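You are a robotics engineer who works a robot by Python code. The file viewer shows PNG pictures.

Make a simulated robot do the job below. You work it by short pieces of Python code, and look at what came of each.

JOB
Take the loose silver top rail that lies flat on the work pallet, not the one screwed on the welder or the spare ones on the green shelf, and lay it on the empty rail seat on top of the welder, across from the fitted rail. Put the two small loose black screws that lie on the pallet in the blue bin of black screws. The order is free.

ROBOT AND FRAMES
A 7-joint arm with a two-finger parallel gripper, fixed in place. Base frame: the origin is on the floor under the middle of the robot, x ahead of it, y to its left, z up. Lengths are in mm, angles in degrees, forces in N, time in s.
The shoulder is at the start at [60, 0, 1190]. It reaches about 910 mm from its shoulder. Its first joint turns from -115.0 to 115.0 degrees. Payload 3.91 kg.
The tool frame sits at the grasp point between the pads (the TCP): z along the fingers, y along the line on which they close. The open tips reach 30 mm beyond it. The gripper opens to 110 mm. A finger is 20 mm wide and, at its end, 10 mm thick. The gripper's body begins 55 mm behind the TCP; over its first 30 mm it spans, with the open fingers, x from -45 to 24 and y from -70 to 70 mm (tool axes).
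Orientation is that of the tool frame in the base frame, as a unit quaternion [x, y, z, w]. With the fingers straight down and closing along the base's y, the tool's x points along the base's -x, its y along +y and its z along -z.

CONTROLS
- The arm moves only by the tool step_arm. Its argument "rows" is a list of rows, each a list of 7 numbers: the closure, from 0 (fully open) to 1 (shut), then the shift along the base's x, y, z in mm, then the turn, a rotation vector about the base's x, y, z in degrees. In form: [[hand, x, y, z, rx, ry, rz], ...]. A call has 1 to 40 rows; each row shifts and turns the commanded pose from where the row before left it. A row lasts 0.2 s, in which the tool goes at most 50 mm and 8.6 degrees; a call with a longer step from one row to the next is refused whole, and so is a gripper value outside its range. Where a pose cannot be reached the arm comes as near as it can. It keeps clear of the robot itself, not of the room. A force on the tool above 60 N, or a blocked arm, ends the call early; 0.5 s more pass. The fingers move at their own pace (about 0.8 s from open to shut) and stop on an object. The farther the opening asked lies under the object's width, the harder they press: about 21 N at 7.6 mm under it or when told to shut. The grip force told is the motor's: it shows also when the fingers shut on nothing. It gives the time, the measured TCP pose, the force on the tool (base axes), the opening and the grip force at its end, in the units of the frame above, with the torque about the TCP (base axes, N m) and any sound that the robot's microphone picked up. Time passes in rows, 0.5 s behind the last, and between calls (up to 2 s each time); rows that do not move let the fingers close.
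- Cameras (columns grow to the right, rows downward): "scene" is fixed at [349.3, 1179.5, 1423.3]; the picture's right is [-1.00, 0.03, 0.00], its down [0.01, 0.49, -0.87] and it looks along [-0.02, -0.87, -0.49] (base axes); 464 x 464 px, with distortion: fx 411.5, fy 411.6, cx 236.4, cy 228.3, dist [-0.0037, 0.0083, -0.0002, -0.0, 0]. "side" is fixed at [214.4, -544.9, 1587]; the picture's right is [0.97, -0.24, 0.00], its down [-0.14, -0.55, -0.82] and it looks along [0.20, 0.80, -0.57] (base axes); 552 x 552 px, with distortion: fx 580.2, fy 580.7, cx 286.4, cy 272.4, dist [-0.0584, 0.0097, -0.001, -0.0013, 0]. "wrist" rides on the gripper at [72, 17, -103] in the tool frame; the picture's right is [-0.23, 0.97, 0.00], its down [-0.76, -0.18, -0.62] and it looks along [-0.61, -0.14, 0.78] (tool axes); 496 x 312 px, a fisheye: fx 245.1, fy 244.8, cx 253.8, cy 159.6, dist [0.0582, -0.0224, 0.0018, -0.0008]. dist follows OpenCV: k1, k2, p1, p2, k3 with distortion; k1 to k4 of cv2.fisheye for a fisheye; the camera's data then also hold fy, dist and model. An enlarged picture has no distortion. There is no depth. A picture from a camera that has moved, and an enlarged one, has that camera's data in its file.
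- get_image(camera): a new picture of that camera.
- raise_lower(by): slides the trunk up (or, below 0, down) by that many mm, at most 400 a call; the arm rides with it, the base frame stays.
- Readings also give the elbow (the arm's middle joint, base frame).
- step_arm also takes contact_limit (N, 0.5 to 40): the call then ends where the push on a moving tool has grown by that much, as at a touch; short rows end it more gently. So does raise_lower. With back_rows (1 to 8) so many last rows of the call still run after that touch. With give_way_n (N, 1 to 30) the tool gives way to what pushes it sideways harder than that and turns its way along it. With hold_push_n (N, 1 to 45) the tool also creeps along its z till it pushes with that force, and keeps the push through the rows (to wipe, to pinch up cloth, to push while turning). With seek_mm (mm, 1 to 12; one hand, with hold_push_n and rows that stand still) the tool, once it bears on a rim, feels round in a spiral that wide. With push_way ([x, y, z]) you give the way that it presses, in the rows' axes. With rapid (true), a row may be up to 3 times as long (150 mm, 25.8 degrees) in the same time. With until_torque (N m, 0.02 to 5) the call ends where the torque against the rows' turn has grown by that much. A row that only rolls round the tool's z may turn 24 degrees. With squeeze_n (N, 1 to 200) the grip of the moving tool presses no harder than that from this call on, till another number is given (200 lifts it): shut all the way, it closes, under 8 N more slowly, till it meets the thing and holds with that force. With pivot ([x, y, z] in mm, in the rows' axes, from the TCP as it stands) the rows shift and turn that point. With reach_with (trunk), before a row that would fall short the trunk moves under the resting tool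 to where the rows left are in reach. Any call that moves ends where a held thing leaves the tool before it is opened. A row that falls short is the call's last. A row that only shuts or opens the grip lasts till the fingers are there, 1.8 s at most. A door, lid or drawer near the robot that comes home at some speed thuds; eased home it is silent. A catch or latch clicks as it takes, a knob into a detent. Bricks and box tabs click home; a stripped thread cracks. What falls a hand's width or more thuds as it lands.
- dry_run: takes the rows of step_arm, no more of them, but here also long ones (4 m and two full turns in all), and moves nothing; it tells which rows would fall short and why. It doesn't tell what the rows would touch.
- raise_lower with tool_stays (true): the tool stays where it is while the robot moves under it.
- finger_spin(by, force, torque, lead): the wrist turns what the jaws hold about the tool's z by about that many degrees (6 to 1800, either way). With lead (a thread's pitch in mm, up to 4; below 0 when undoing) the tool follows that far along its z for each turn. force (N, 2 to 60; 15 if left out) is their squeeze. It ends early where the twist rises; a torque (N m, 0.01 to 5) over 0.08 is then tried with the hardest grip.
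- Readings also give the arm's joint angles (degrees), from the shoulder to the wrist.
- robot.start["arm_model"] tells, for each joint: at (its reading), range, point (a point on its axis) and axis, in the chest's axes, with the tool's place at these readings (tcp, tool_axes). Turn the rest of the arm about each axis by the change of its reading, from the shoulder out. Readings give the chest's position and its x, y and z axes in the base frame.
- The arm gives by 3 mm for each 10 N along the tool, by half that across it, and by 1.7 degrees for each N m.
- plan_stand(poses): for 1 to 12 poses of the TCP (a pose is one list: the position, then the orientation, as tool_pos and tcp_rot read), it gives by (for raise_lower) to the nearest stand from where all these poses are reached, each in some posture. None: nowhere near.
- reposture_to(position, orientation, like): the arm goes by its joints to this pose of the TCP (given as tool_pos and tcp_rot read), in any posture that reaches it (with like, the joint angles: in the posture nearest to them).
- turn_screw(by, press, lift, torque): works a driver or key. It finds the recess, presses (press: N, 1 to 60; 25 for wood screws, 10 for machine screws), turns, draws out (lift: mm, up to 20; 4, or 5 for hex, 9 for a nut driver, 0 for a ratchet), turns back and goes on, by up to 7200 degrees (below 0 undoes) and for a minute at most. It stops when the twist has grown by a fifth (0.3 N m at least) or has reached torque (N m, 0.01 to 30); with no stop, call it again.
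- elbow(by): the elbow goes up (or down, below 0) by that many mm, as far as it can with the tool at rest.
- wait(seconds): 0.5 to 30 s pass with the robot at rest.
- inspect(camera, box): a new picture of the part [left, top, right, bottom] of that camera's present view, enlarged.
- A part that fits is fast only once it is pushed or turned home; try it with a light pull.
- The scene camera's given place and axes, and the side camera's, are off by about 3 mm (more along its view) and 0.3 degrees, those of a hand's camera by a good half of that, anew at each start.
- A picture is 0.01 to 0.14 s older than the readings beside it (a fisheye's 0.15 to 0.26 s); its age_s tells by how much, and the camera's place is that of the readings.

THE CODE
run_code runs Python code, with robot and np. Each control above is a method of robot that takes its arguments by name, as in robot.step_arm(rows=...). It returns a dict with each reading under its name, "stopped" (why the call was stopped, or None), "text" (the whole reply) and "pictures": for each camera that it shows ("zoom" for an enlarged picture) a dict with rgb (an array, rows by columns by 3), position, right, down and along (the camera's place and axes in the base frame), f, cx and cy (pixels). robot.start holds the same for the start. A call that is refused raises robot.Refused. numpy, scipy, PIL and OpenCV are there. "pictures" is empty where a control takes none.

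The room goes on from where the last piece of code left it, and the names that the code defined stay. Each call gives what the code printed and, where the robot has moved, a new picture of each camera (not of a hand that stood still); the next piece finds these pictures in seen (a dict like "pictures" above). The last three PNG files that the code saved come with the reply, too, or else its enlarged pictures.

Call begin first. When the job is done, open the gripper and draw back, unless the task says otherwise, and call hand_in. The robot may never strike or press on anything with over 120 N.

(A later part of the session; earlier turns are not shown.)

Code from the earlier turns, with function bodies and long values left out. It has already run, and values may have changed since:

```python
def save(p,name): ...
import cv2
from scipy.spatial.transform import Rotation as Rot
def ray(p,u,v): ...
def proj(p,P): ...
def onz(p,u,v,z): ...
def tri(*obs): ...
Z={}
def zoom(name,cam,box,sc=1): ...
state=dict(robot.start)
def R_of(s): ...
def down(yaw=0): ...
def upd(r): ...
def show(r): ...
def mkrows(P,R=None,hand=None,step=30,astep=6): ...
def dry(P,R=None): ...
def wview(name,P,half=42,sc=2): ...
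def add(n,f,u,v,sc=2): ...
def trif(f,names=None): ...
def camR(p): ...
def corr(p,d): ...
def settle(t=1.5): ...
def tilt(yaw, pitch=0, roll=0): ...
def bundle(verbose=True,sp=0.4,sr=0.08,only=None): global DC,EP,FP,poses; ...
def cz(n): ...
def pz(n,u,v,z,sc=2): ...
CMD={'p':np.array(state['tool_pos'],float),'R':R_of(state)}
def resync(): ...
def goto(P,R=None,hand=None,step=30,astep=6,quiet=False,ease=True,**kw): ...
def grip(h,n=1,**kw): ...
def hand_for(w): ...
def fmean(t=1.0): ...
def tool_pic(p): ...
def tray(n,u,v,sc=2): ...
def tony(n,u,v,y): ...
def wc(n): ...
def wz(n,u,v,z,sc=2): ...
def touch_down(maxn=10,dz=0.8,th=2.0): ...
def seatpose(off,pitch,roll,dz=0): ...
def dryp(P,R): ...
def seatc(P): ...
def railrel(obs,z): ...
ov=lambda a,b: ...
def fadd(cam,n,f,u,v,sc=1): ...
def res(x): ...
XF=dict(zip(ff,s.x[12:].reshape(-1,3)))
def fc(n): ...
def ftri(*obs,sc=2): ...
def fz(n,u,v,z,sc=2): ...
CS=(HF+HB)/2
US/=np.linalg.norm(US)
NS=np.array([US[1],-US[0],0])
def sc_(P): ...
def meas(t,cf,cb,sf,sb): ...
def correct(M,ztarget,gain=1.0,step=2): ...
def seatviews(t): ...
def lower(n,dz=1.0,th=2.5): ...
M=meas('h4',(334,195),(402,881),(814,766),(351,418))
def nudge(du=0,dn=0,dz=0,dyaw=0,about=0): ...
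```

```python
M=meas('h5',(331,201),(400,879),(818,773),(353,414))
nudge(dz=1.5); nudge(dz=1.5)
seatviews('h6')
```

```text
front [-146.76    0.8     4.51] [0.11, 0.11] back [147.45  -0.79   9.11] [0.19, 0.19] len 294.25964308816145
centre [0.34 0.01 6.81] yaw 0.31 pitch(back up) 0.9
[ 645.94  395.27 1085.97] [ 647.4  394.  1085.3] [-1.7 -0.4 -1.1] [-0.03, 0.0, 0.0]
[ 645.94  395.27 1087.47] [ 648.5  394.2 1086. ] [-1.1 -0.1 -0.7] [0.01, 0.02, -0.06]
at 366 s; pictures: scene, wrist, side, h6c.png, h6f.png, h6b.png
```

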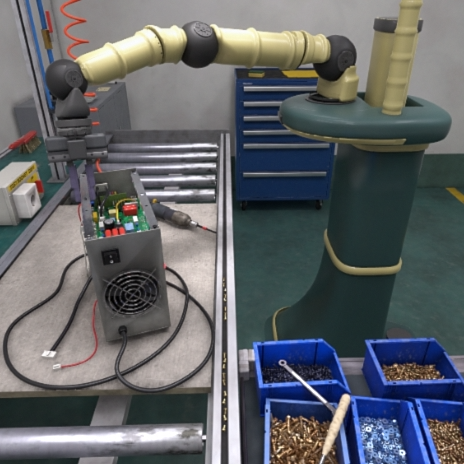

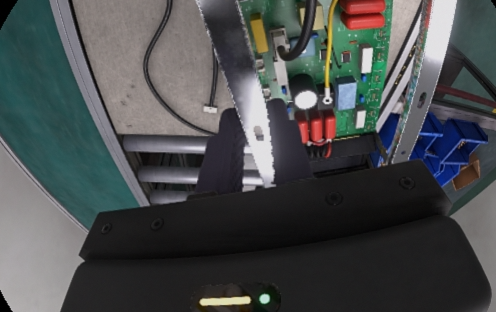

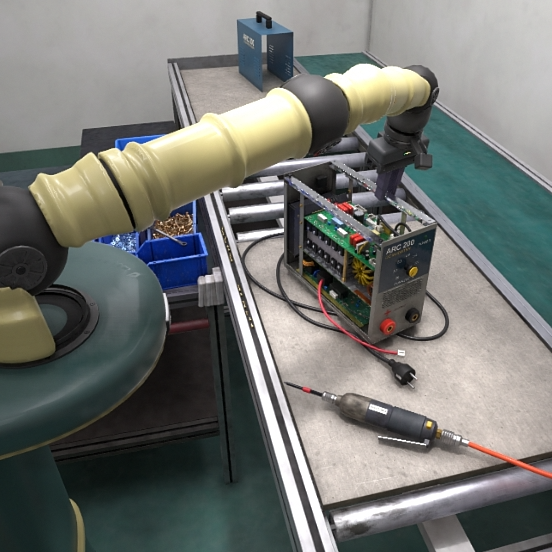

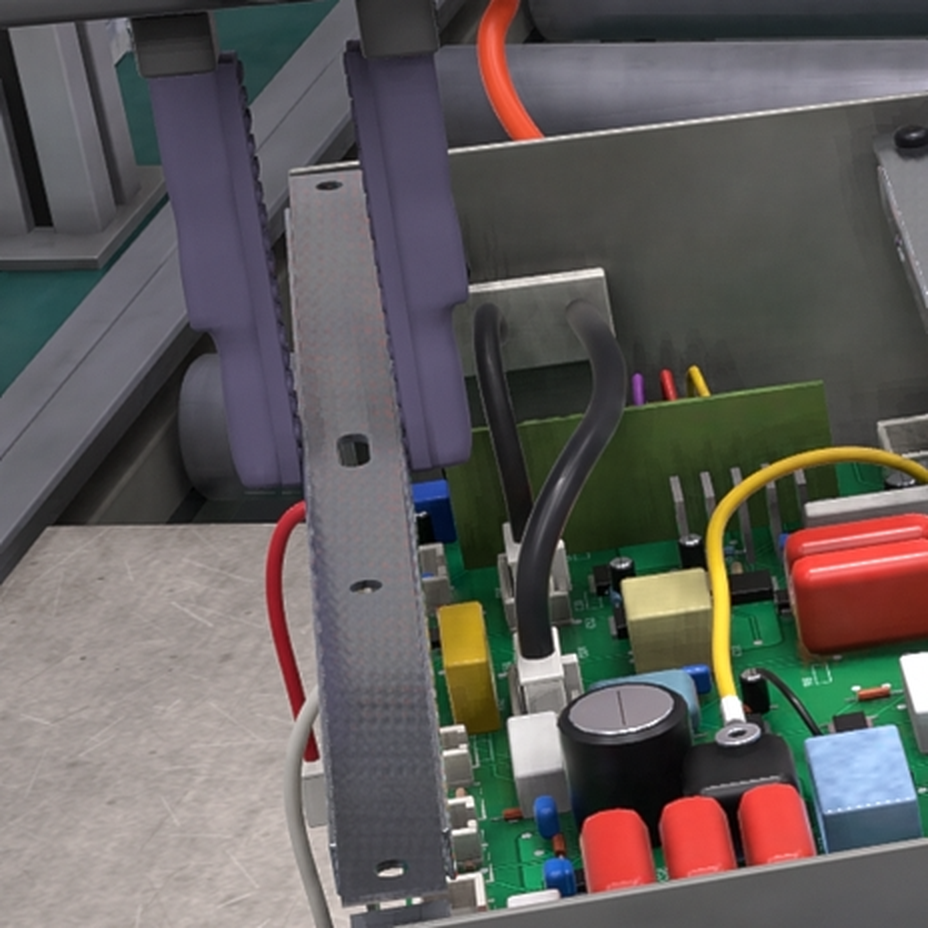

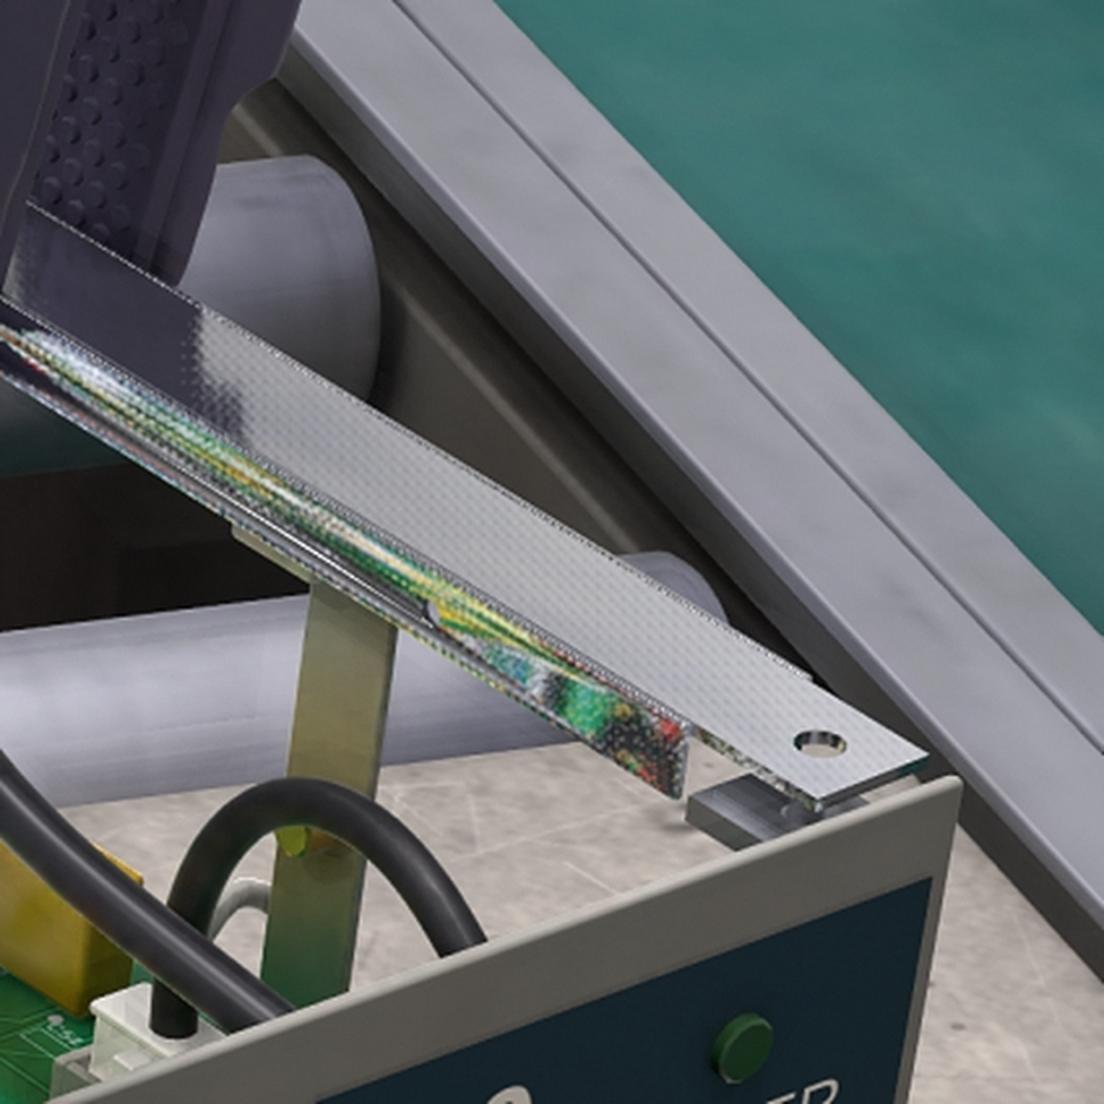

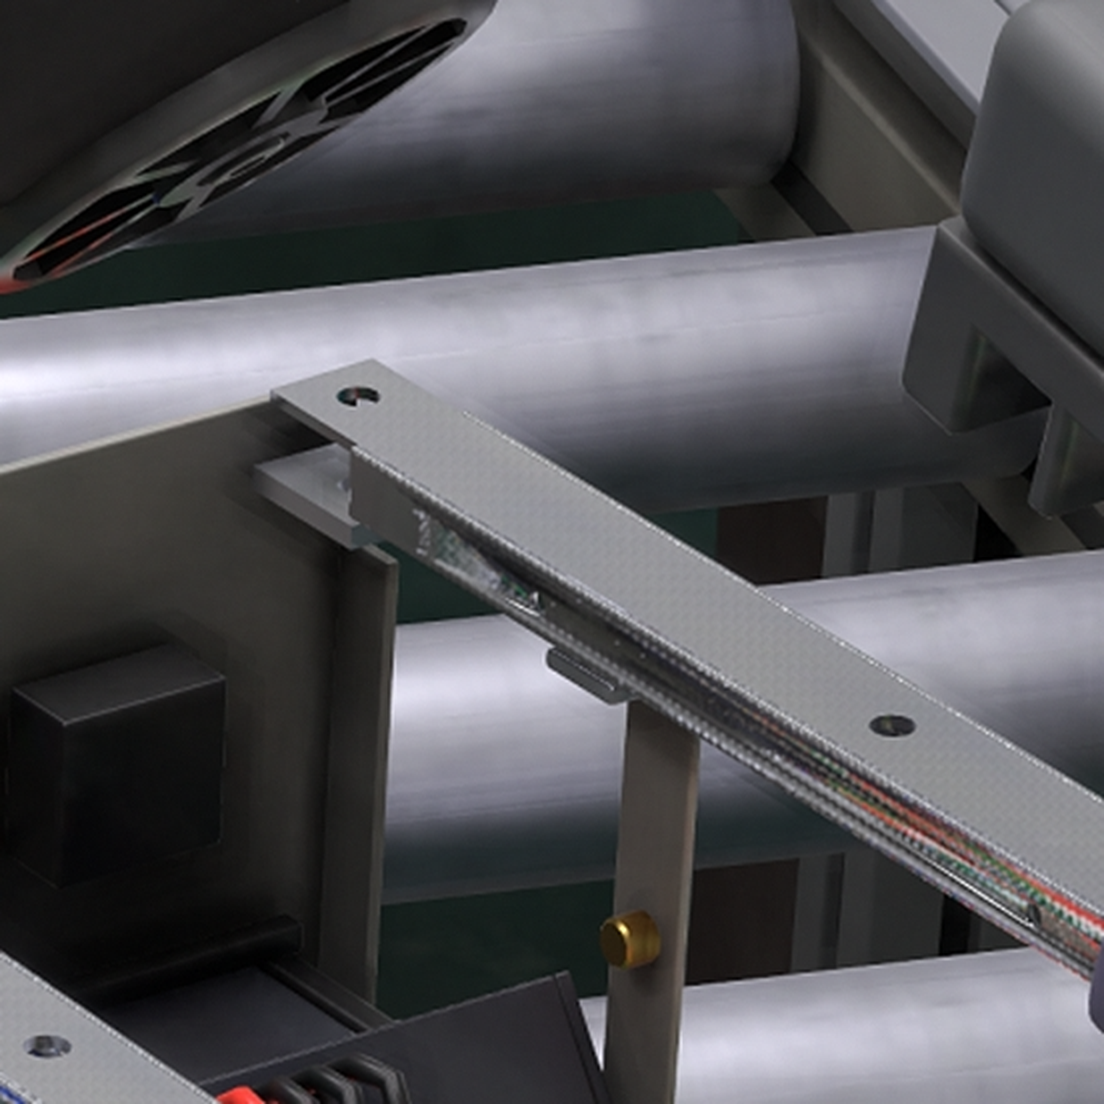

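```python
M=meas('h6',(329,185),(390,868),(820,743),(358,396))
print('mid',sc_(ftri(('h6c',366,586),('h6b',892,725))[0]))
```

```text
front [-146.61    0.56    7.96] [0.13, 0.13] back [147.66   0.14  11.22] [0.02, 0.02] len 294.2898915258542
centre [0.52 0.35 9.59] yaw 0.08 pitch(back up) 0.63
mid [46.4   0.15 10.12]
at 366 s; pictures: none, as the robot has not moved
```

```python
nudge(du=-0.5,dn=-0.3,dz=-0.5)
for i in range(6):
    f=nudge(dz=-0.8)
    if f[2]>1.2 or abs(state['wrist_torque'][0])>0.09: print('contact'); break
seatviews('h7')
```

```text
[ 645.82  394.71 1086.97] [ 648.4  393.8 1086.6] [ 0.3  1.2 -1.3] [-0.01, -0.01, 0.03]
[ 645.82  394.71 1086.17] [ 647.9  394.2 1086. ] [-0.4  0.5  3.4] [-0.2, -0.05, 0.0]
contact
at 370 s; pictures: scene, wrist, side, h7c.png, h7f.png, h7b.png
```

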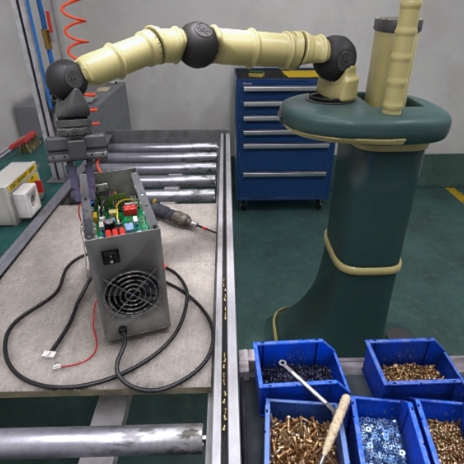

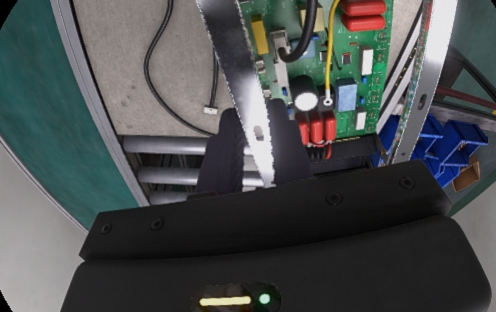

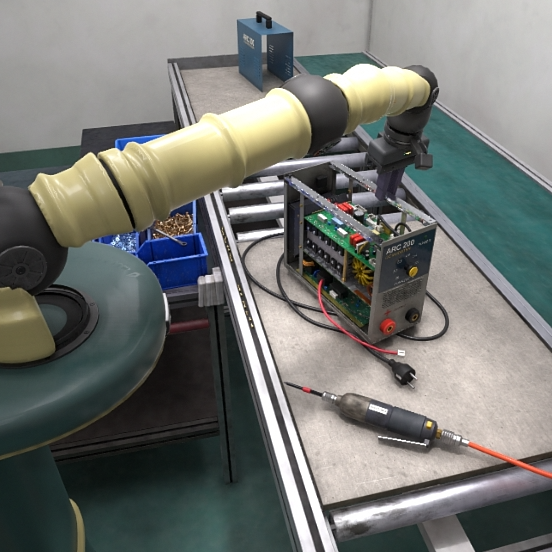

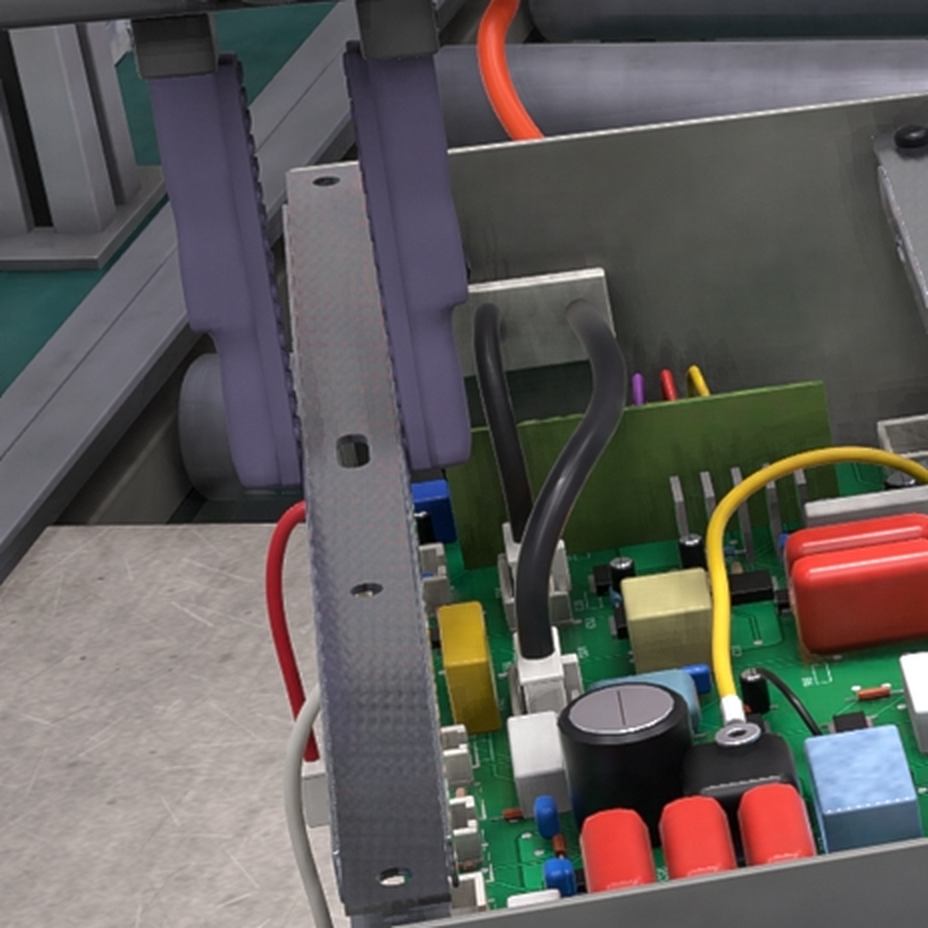

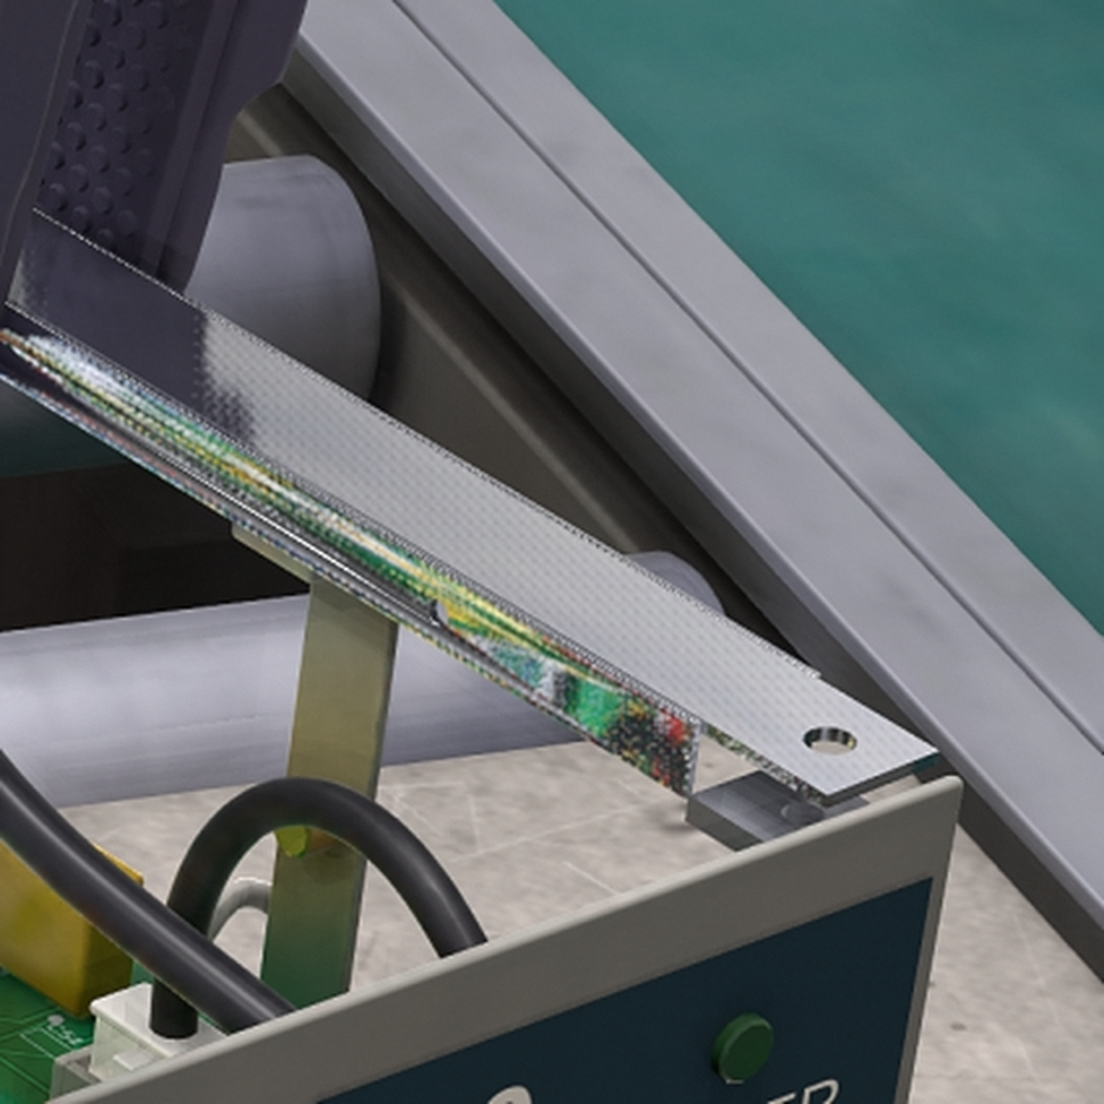

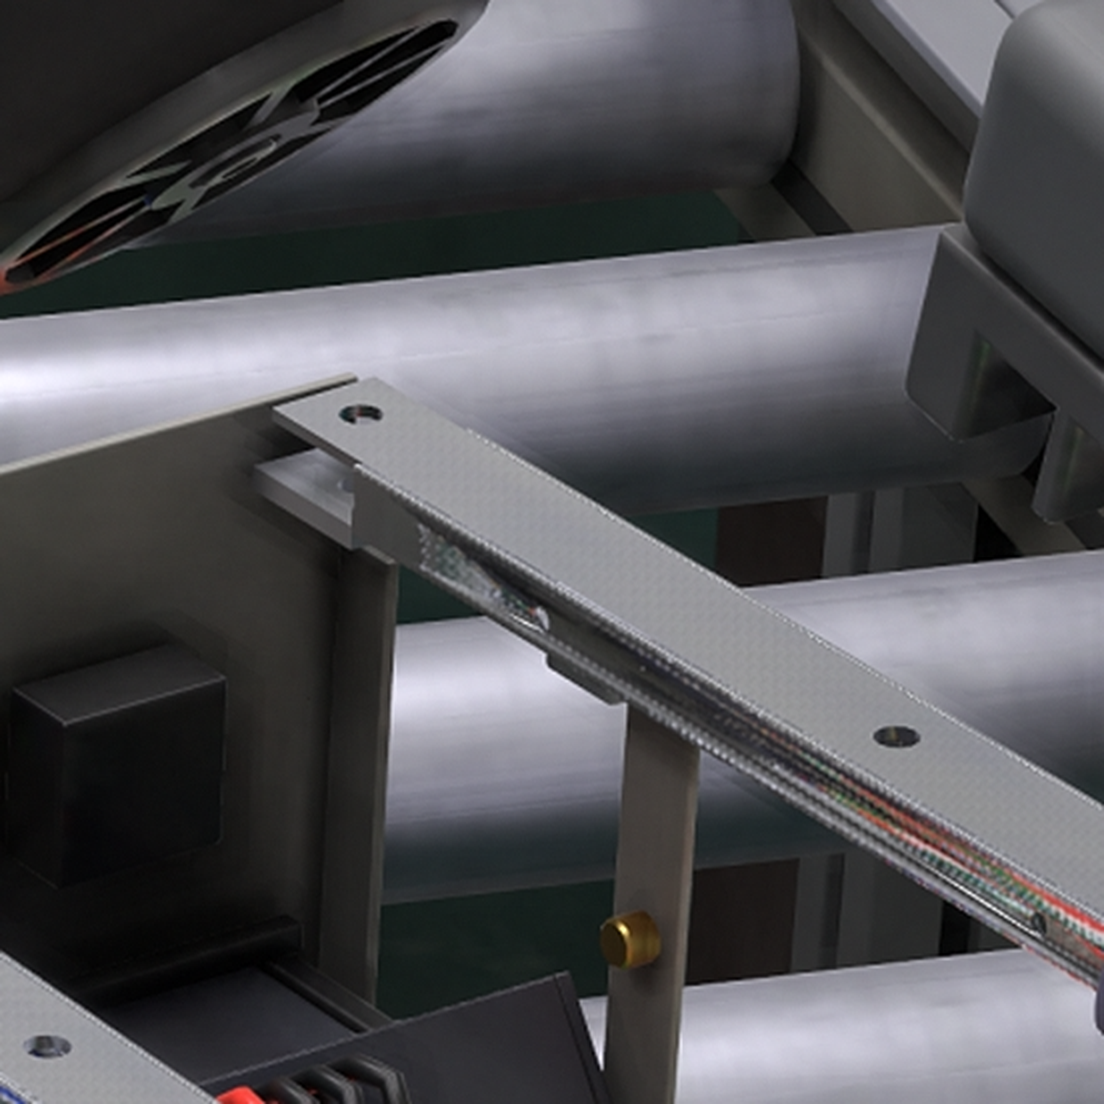

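```python
M=meas('h7',(326,181),(395,876),(830,740),(361,413))
KN={'h2':((335,145),(393,850),(812,674),(352,371)),'h3':((331,160),(386,857),(818,702),(364,380)),'h4':((334,195),(402,881),(814,766),(351,418)),'h5':((331,201),(400,879),(818,773),(353,414)),'h6':((329,185),(390,868),(820,743),(358,396)),'h7':((326,181),(395,876),(830,740),(361,413))}
def up(n): return cv2.resize(cv2.cvtColor(Z[n]['rgb'],cv2.COLOR_RGB2GRAY),None,fx=2,fy=2,interpolation=cv2.INTER_CUBIC).astype(np.float32)
HS=[(24,11),(30,16),(36,19),(32,15)]
def track(t,refs,guess):
    out=[];sc=[]
    for k,s in enumerate('ccfb'):
        im=up(t+s); best=[]
        for r in refs:
            u,v=KN[r][k]; a,b=HS[k]; T=up(r+s)[v-b:v+b+1,u-a:u+a+1]
            gu,gv=map(int,guess[k]); W=60
            x0,y0=max(gu-a-W,0),max(gv-b-W,0); S=im[y0:gv+b+W,x0:gu+a+W]
            c=cv2.matchTemplate(S,T,cv2.TM_CCOEFF_NORMED); _,m,_,l=cv2.minMaxLoc(c)
            best.append((m,x0+l[0]+a,y0+l[1]+b))
        best.sort(reverse=True); B=np.array(best[:3]); out.append((float(np.median(B[:,1])),float(np.median(B[:,2])))); sc.append(round(B[0,0],2))
    return out,sc
for t in KN: print(t,track(t,[r for r in KN if r!=t],KN['h6']),KN[t])
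```

```text
front [-147.43    1.01    8.57] [0.12, 0.12] back [146.74  -0.15   9.36] [0.19, 0.19] len 294.17879479094364
centre [-0.35  0.43  8.97] yaw 0.23 pitch(back up) 0.15
h2 ([(335.0, 144.0), (393.0, 849.0), (812.0, 683.0), (353.0, 371.0)], [np.float64(0.98), np.float64(0.99), np.float64(0.52), np.float64(0.93)]) ((335, 145), (393, 850), (812, 674), (352, 371))
h3 ([(331.0, 160.0), (388.0, 857.0), (819.0, 702.0), (363.0, 380.0)], [np.float64(0.94), np.float64(0.95), np.float64(0.95), np.float64(0.98)]) ((331, 160), (386, 857), (818, 702), (364, 380))
h4 ([(334.0, 195.0), (401.0, 881.0), (815.0, 764.0), (352.0, 417.0)], [np.float64(0.96), np.float64(0.94), np.float64(0.89), np.float64(0.99)]) ((334, 195), (402, 881), (814, 766), (351, 418))
h5 ([(332.0, 201.0), (398.0, 879.0), (818.0, 774.0), (354.0, 415.0)], [np.float64(0.54), np.float64(0.94), np.float64(0.95), np.float64(0.99)]) ((331, 201), (400, 879), (818, 773), (353, 414))
h6 ([(329.0, 186.0), (393.0, 868.0), (819.0, 743.0), (359.0, 395.0)], [np.float64(0.98), np.float64(0.98), np.float64(0.99), np.float64(0.97)]) ((329, 185), (390, 868), (820, 743), (358, 396))
h7 ([(326.0, 181.0), (393.0, 877.0), (829.0, 740.0), (360.0, 414.0)], [np.float64(0.98), np.float64(0.99), np.float64(0.99), np.float64(0.98)]) ((326, 181), (395, 876), (830, 740), (361, 413))
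at 370 s; pictures: none, as the robot has not moved
```

```python
import io,contextlib
cnt=[0]; last=[KN['h7']]
def auto():
    cnt[0]+=1; t='t%d'%cnt[0]
    for s,cam,box in (('c','scene',[55,160,135,240]),('f','side',[385,180,445,240]),('b','side',[315,140,375,200])):
        Z[t+s]=robot.inspect(camera=cam,box=box)['pictures']['zoom']
    q,sc=track(t,list(KN),last[0]); last[0]=q
    F,e1=ftri((t+'c',*q[0]),(t+'f',*q[2])); B,e2=ftri((t+'c',*q[1]),(t+'b',*q[3])); f,b=sc_(F),sc_(B)
    at=lambda s:f+(b-f)*(s-f[0])/(b[0]-f[0])
    m=dict(f=f,b=b,m1=at(-75),m2=at(94.3),u=(f[0]+b[0])/2,yaw=np.degrees(np.arctan2(-(b[1]-f[1]),294)),pit=np.degrees(np.arctan2(b[2]-f[2],294)),ok=min(sc)>0.75 and abs(np.linalg.norm(F-B)-294.2)<0.8,t=t)
    print(t,'m1',m['m1'][1:],'m2',m['m2'][1:],'u %.2f yaw %.2f pit %.2f'%(m['u'],m['yaw'],m['pit']),'len %.1f'%np.linalg.norm(F-B),[float(x) for x in sc]); return m
def nudge(du=0,dn=0,dz=0,dyaw=0,dpit=0,droll=0,about=0,h=8,**kw):
    C=CS+US*about+np.array([0,0,h]); dR=Rot.from_rotvec(np.array([0,0,dyaw])+NS*dpit+US*droll,degrees=True)
    P=C+dR.apply(CMD['p']-C)+US*du+NS*dn+np.array([0,0,dz])
    goto(P,dR*CMD['R'],quiet=True,ease=False,step=1.0,**kw)
    f,p=fmean(1.5); print('   cmd',CMD['p'],'F',f,'T',state['wrist_torque']); return f
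nudge(dz=2.0,dpit=0.5,about=-75)
for i in range(6):
    m=auto()
    if not m['ok']: break
    e1=m['m1'][1]+0.15; e2=m['m2'][1]+0.05
    if abs(e1)<0.22 and abs(e2)<0.5: print('good'); break
    nudge(dn=-0.8*e1,dyaw=np.degrees((e2-e1)/169)*0.6,du=-0.5*m['u'],dz=0.7*(9.9-m['m1'][2]),about=-75)
```

```text
cmd [ 645.89  394.49 1088.6 ] F [-0.1  0.4 -1.1] T [-0.05, 0.02, -0.01]
t1 m1 [0.64 8.86] m2 [ 0.87 11.08] u -0.95 yaw -0.08 pit 0.75 len 293.9 [0.98, 0.92, 0.98, 0.97]
   cmd [ 645.12  394.74 1089.32] F [-0.8 -0.3 -0.4] T [-0.06, -0.01, 0.02]
t2 m1 [0.2  9.39] m2 [ 0.62 11.63] u -1.56 yaw -0.14 pit 0.76 len 294.0 [0.98, 0.96, 0.98, 0.98]
   cmd [ 644.56  395.37 1089.68] F [ 0.7 -0.5 -2. ] T [-0.03, 0.0, 0.04]
t3 m1 [-0.34  9.89] m2 [ 0.16 12.17] u -0.66 yaw -0.17 pit 0.77 len 294.1 [0.98, 0.98, 0.98, 0.99]
good
at 379 s; pictures: scene, wrist, side, 409_zoom.png, 410_zoom.png, 411_zoom.png
```

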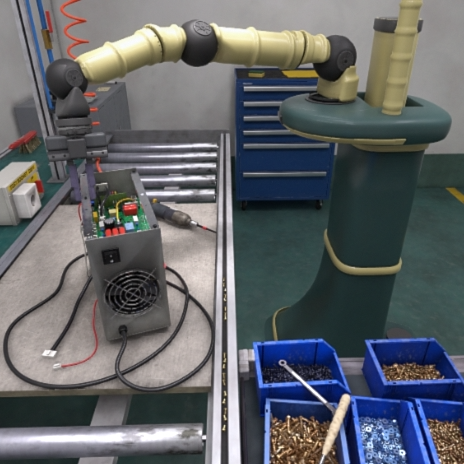

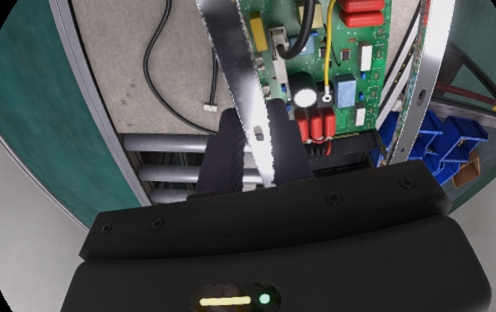

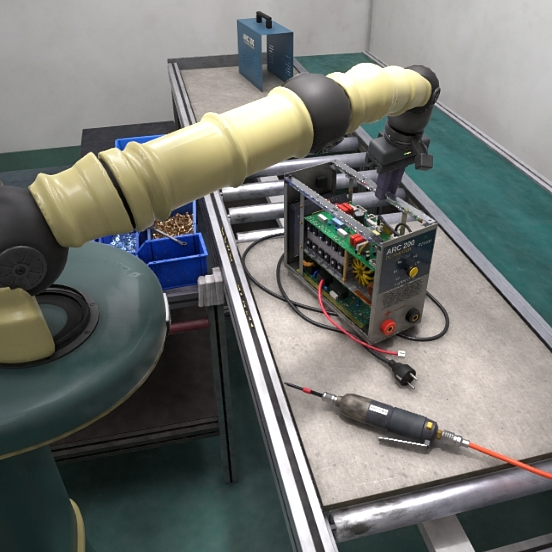

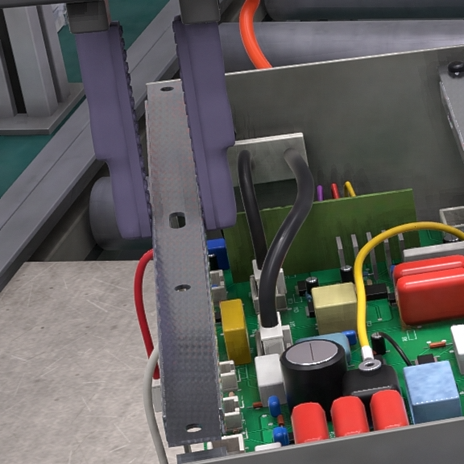

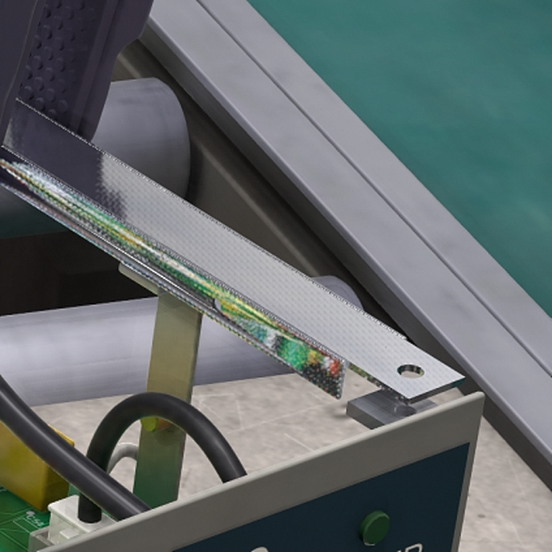

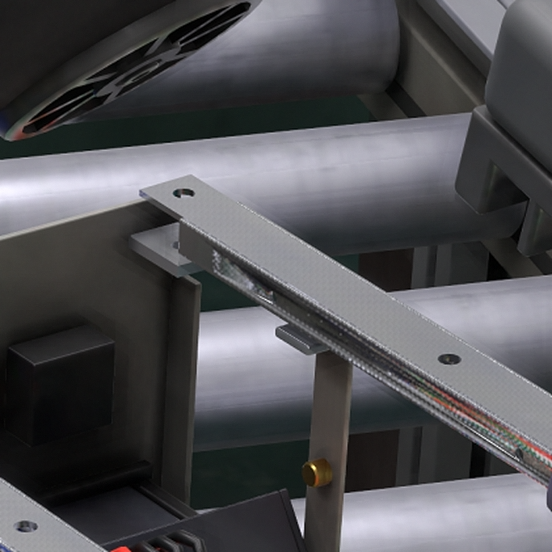

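```python
def touched(f): return f[2]>1.3 or abs(state['wrist_torque'][0])>0.12
for i in range(7):
    e1=m['m1'][1]+0.15; e2=m['m2'][1]+0.05
    f=nudge(dn=-0.5*e1,dyaw=np.degrees((e2-e1)/169)*0.3,du=-0.4*m['u'],dz=-1.0,about=-75)
    m=auto()
    if touched(f) or not m['ok']: print('touch/stop'); break
    if m['m2'][2]<6.5: break
```

```text
cmd [ 644.53  395.63 1088.68] F [-0.3 -0.5 -1. ] T [-0.06, -0.02, -0.01]
t4 m1 [-0.26  9.3 ] m2 [ 0.19 11.52] u 0.71 yaw -0.15 pit 0.75 len 294.1 [0.98, 0.98, 0.98, 0.98]
   cmd [ 644.65  395.37 1087.68] F [-0.6  0.7 -1.3] T [-0.01, 0.03, -0.04]
t5 m1 [0.03 8.11] m2 [ 0.61 10.43] u -0.50 yaw -0.20 pit 0.79 len 294.1 [0.99, 0.97, 0.99, 0.97]
   cmd [ 644.46  395.51 1086.68] F [ 0.  -0.3 -1.4] T [-0.03, -0.02, -0.03]
t6 m1 [-0.52  6.66] m2 [0.04 8.94] u -0.10 yaw -0.19 pit 0.77 len 293.9 [0.98, 0.98, 0.97, 0.99]
   cmd [ 644.58  395.59 1085.68] F [ 0.5  0.3 -0.9] T [-0.02, 0.04, 0.04]
t7 m1 [-0.24  5.85] m2 [0.13 8.12] u -0.10 yaw -0.13 pit 0.77 len 294.0 [0.91, 0.99, 0.96, 0.98]
   cmd [ 644.59  395.64 1084.68] F [ 0.2 -0.4 -0.8] T [-0.04, 0.02, 0.05]
t8 m1 [-0.27  5.33] m2 [0.14 7.55] u -0.91 yaw -0.14 pit 0.75 len 294.2 [0.95, 0.98, 0.97, 0.98]
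   cmd [ 644.51  395.99 1083.68] F [-1.2 -0.2 -1.3] T [-0.05, 0.06, 0.04]
t9 m1 [ 8.21 -0.2 ] m2 [2.2  5.51] u 4.12 yaw 1.98 pit 1.88 len 286.7 [0.89, 0.98, 0.94, 0.97]
touch/stop
at 392 s; pictures: scene, wrist, side, 440_zoom.png, 441_zoom.png, 442_zoom.png
```

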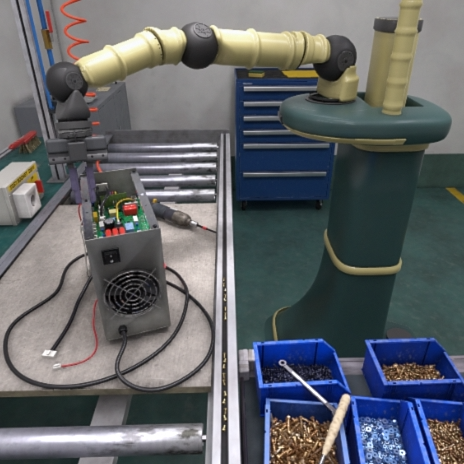

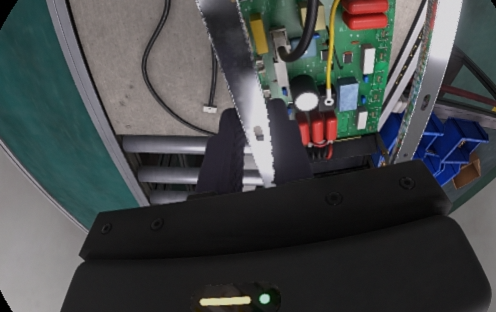

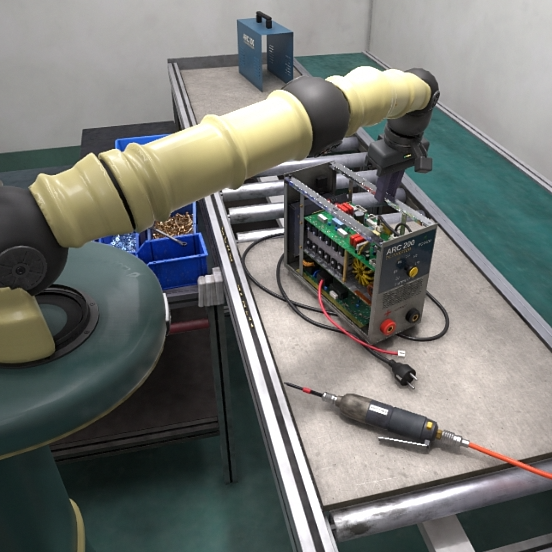

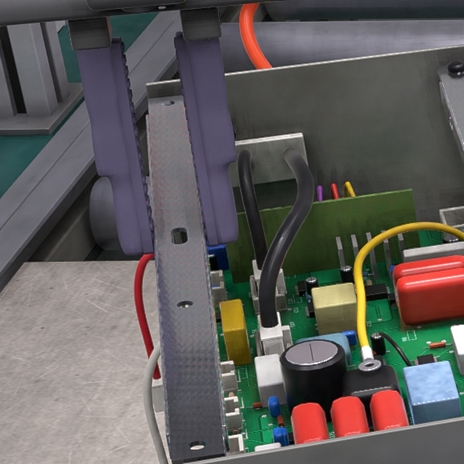

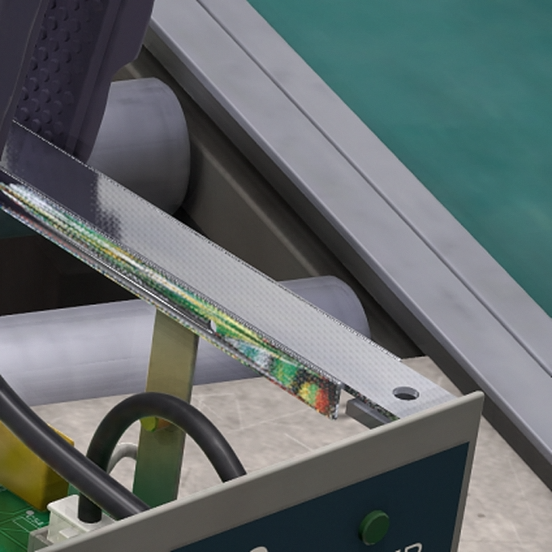

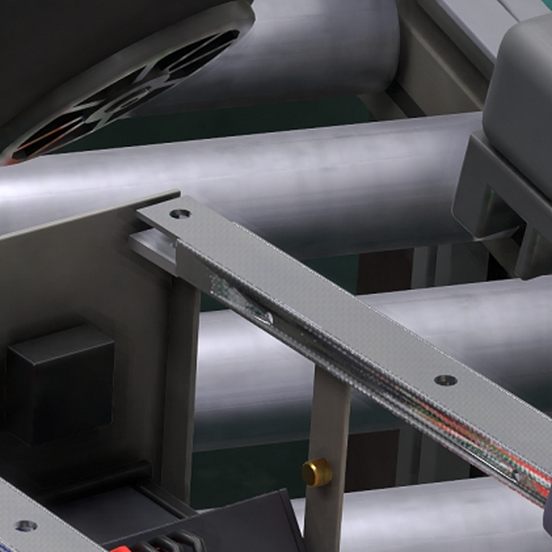

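```python
for i in range(2):
    f=nudge(dpit=-0.35,about=-147,h=4)
    if touched(f): print('touch'); break
else:
    for i in range(6):
        f=nudge(dz=-0.6)
        if f[2]>1.3: print('touch'); break
seatviews('h8')
```

```text
cmd [ 644.46  396.15 1082.94] F [-0.5 -1.1 -0.9] T [-0.03, 0.02, 0.1]
   cmd [ 644.41  396.3  1082.19] F [-0.6 -0.6 -0.8] T [-0.04, 0.02, 0.0]
   cmd [ 644.41  396.3  1081.59] F [-0.7 -0.4 -0.2] T [-0.12, 0.01, 0.01]
   cmd [ 644.41  396.3  1080.99] F [-0.7 -0.1  0. ] T [-0.12, -0.01, -0.03]
   cmd [ 644.41  396.3  1080.39] F [-0.7 -0.2  1.5] T [-0.15, -0.04, -0.02]
touch
at 402 s; pictures: scene, wrist, side, h8c.png, h8f.png, h8b.png
```

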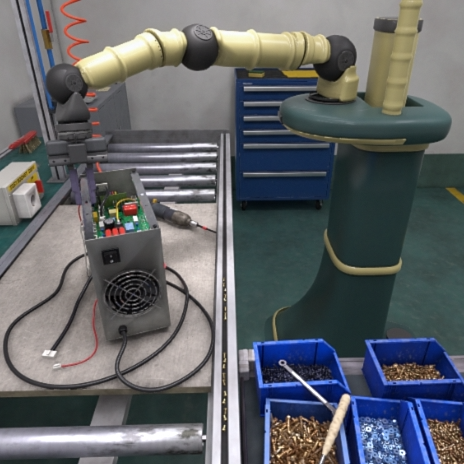

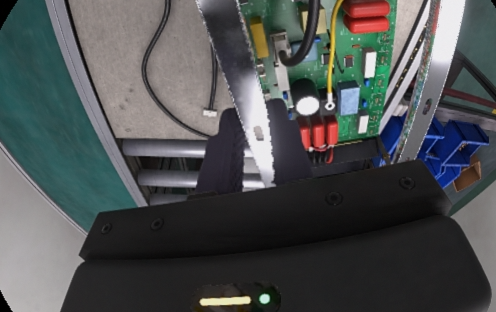

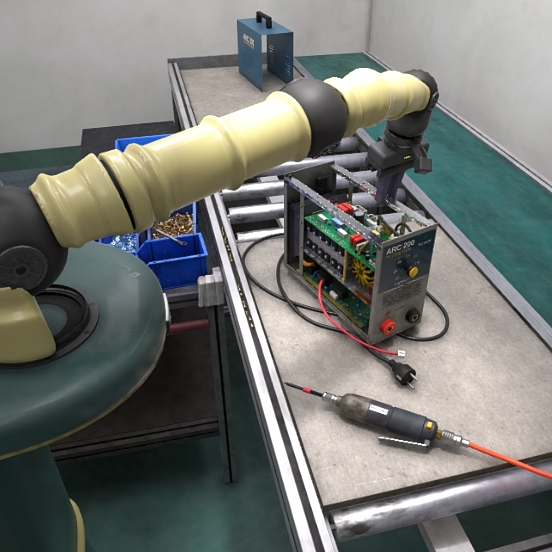

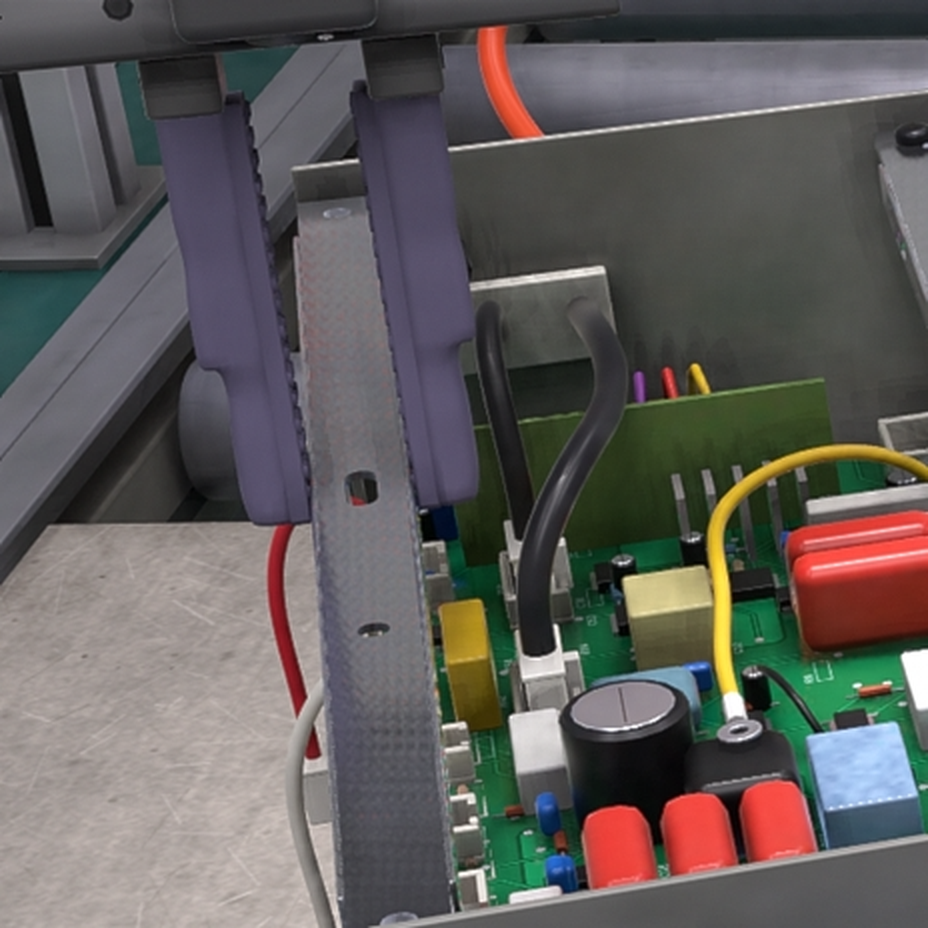

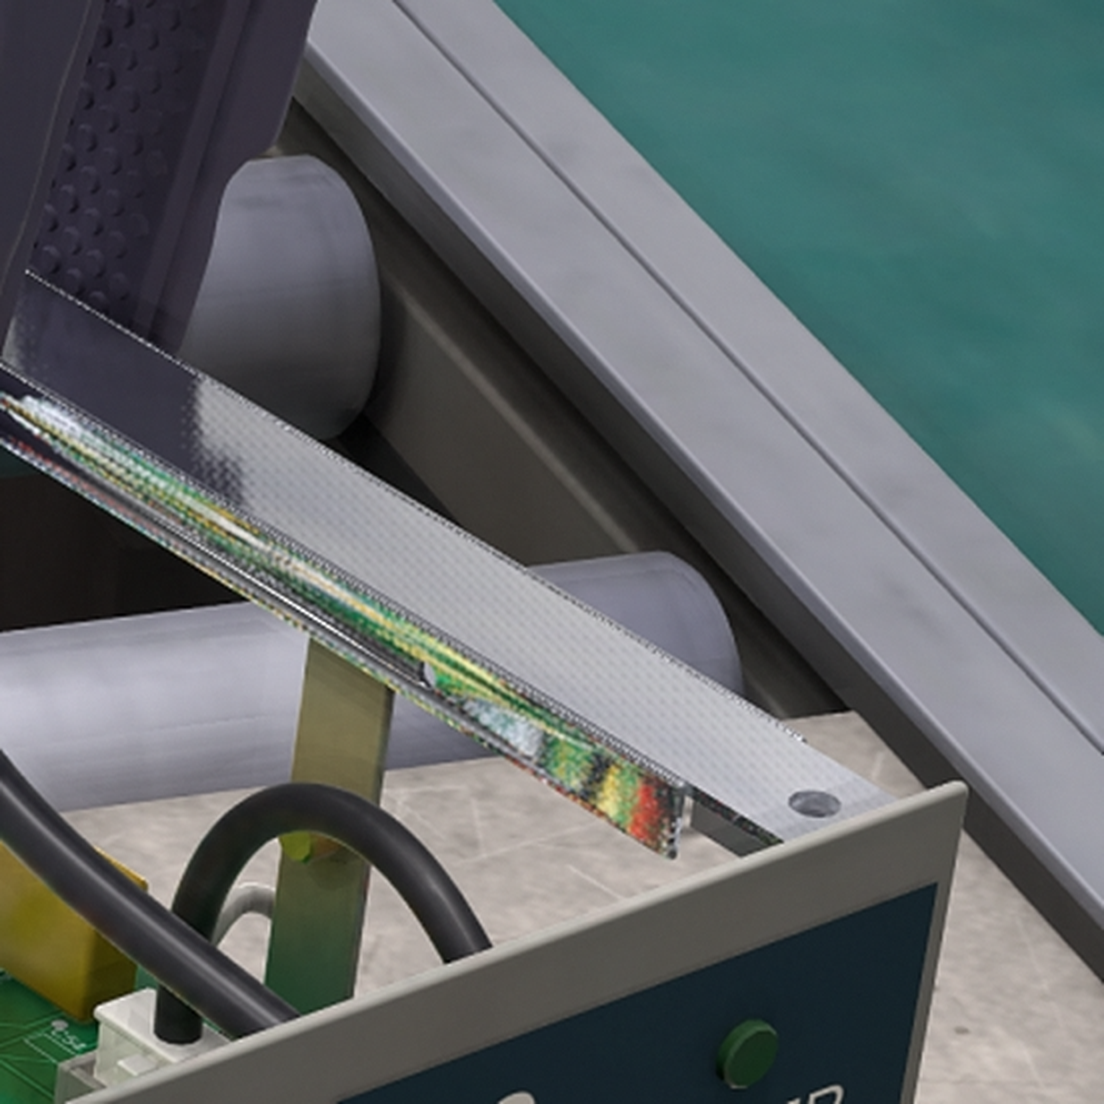

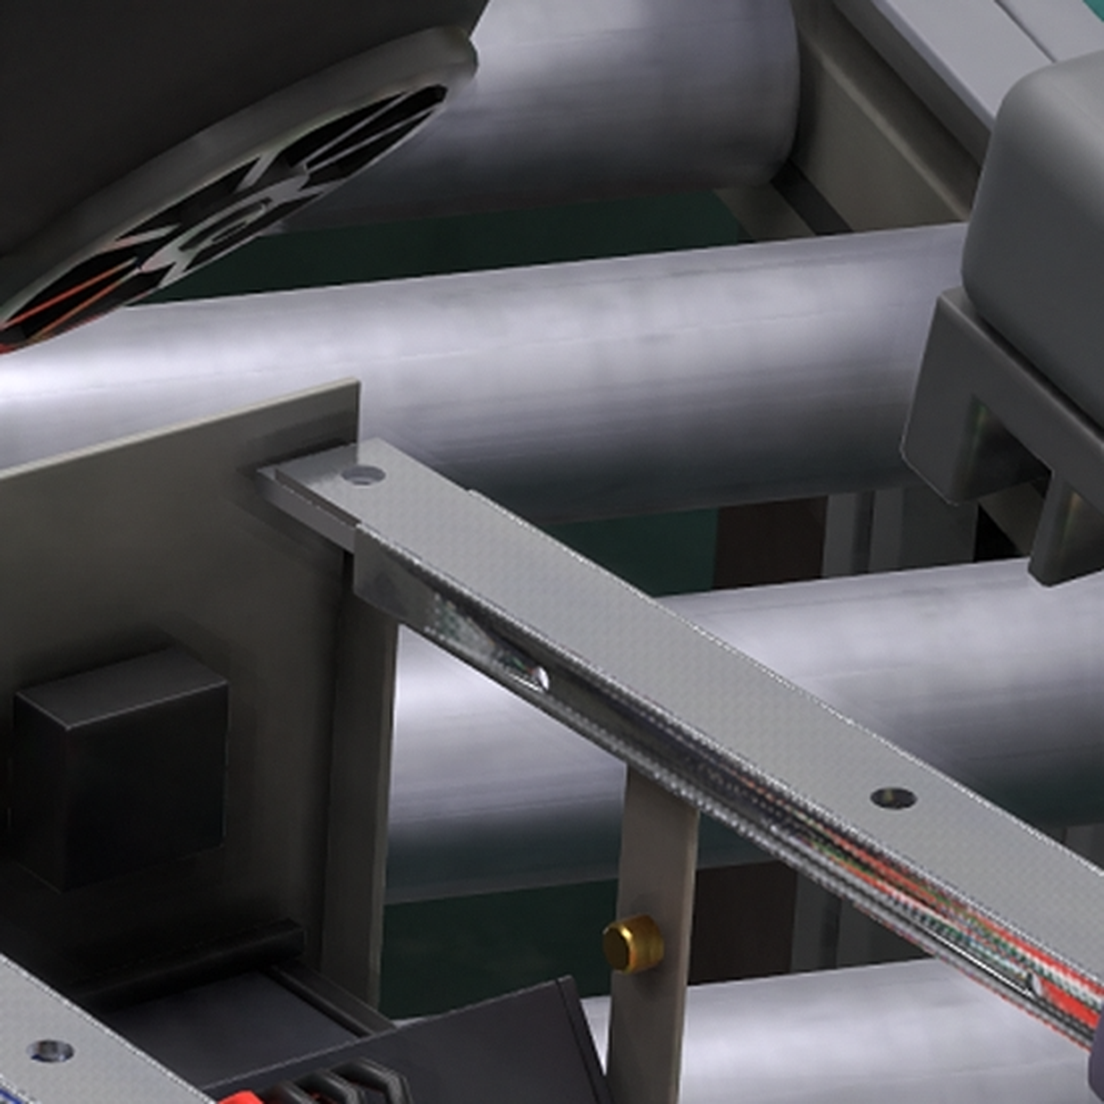

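```python
M=meas('h8',(337,213),(400,920),(814,803),(363,475))
print('panel corner now',sc_(ftri(('h8c',292,167),('h8f',963,785))[0]),'ref',sc_(XF['pf']))
grip(hand_for(16),n=2); grip(hand_for(21),n=2); grip(hand_for(28),n=2); settle(1)
seatviews('h9')
```

```text
front [-147.45    0.17    1.57] [0.09, 0.09] back [146.33   0.4    1.51] [0.12, 0.12] len 293.7751831189925
centre [-0.56  0.28  1.54] yaw -0.05 pitch(back up) -0.01
panel corner now [-159.87    7.28    7.67] ref [-159.02    7.62    7.41]
pos [648.2, 394.2, 1079.0] rot [0.807, -0.579, -0.09, -0.08] F [-0.8, -1.0, 1.6] T [-0.03, 0.02, -0.04] open 17.5 gf 3.1 stopped None j [-18.7, 79.9, 48.5, 34.1, -36.6, 70.4, -68.0] elb [416.3, 151.7, 1321.3]
pos [648.4, 394.4, 1078.6] rot [0.807, -0.579, -0.089, -0.08] F [-0.4, 0.1, 0.5] T [0.02, 0.02, -0.01] open 21.3 gf 0.0 stopped None j [-18.8, 79.9, 48.5, 34.0, -36.6, 70.4, -68.0] elb [416.3, 151.7, 1321.3]
pos [649.3, 393.2, 1077.8] rot [0.807, -0.578, -0.09, -0.078] F [-0.1, -0.6, -0.5] T [0.03, -0.02, -0.02] open 28.2 gf 0.0 stopped None j [-18.8, 80.0, 48.5, 33.8, -36.6, 70.5, -68.1] elb [415.3, 152.6, 1321.8]
pos [649.3, 393.2, 1077.8] rot [0.807, -0.579, -0.09, -0.078] F [0.2, 0.1, -0.8] T [0.01, 0.0, 0.02] open 28.2 gf 0.0 stopped None j [-18.8, 80.0, 48.5, 33.8, -36.6, 70.5, -68.1] elb [416.3, 152.7, 1319.0]
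at 405 s; pictures: scene, wrist, side, h9c.png, h9f.png, h9b.png
```

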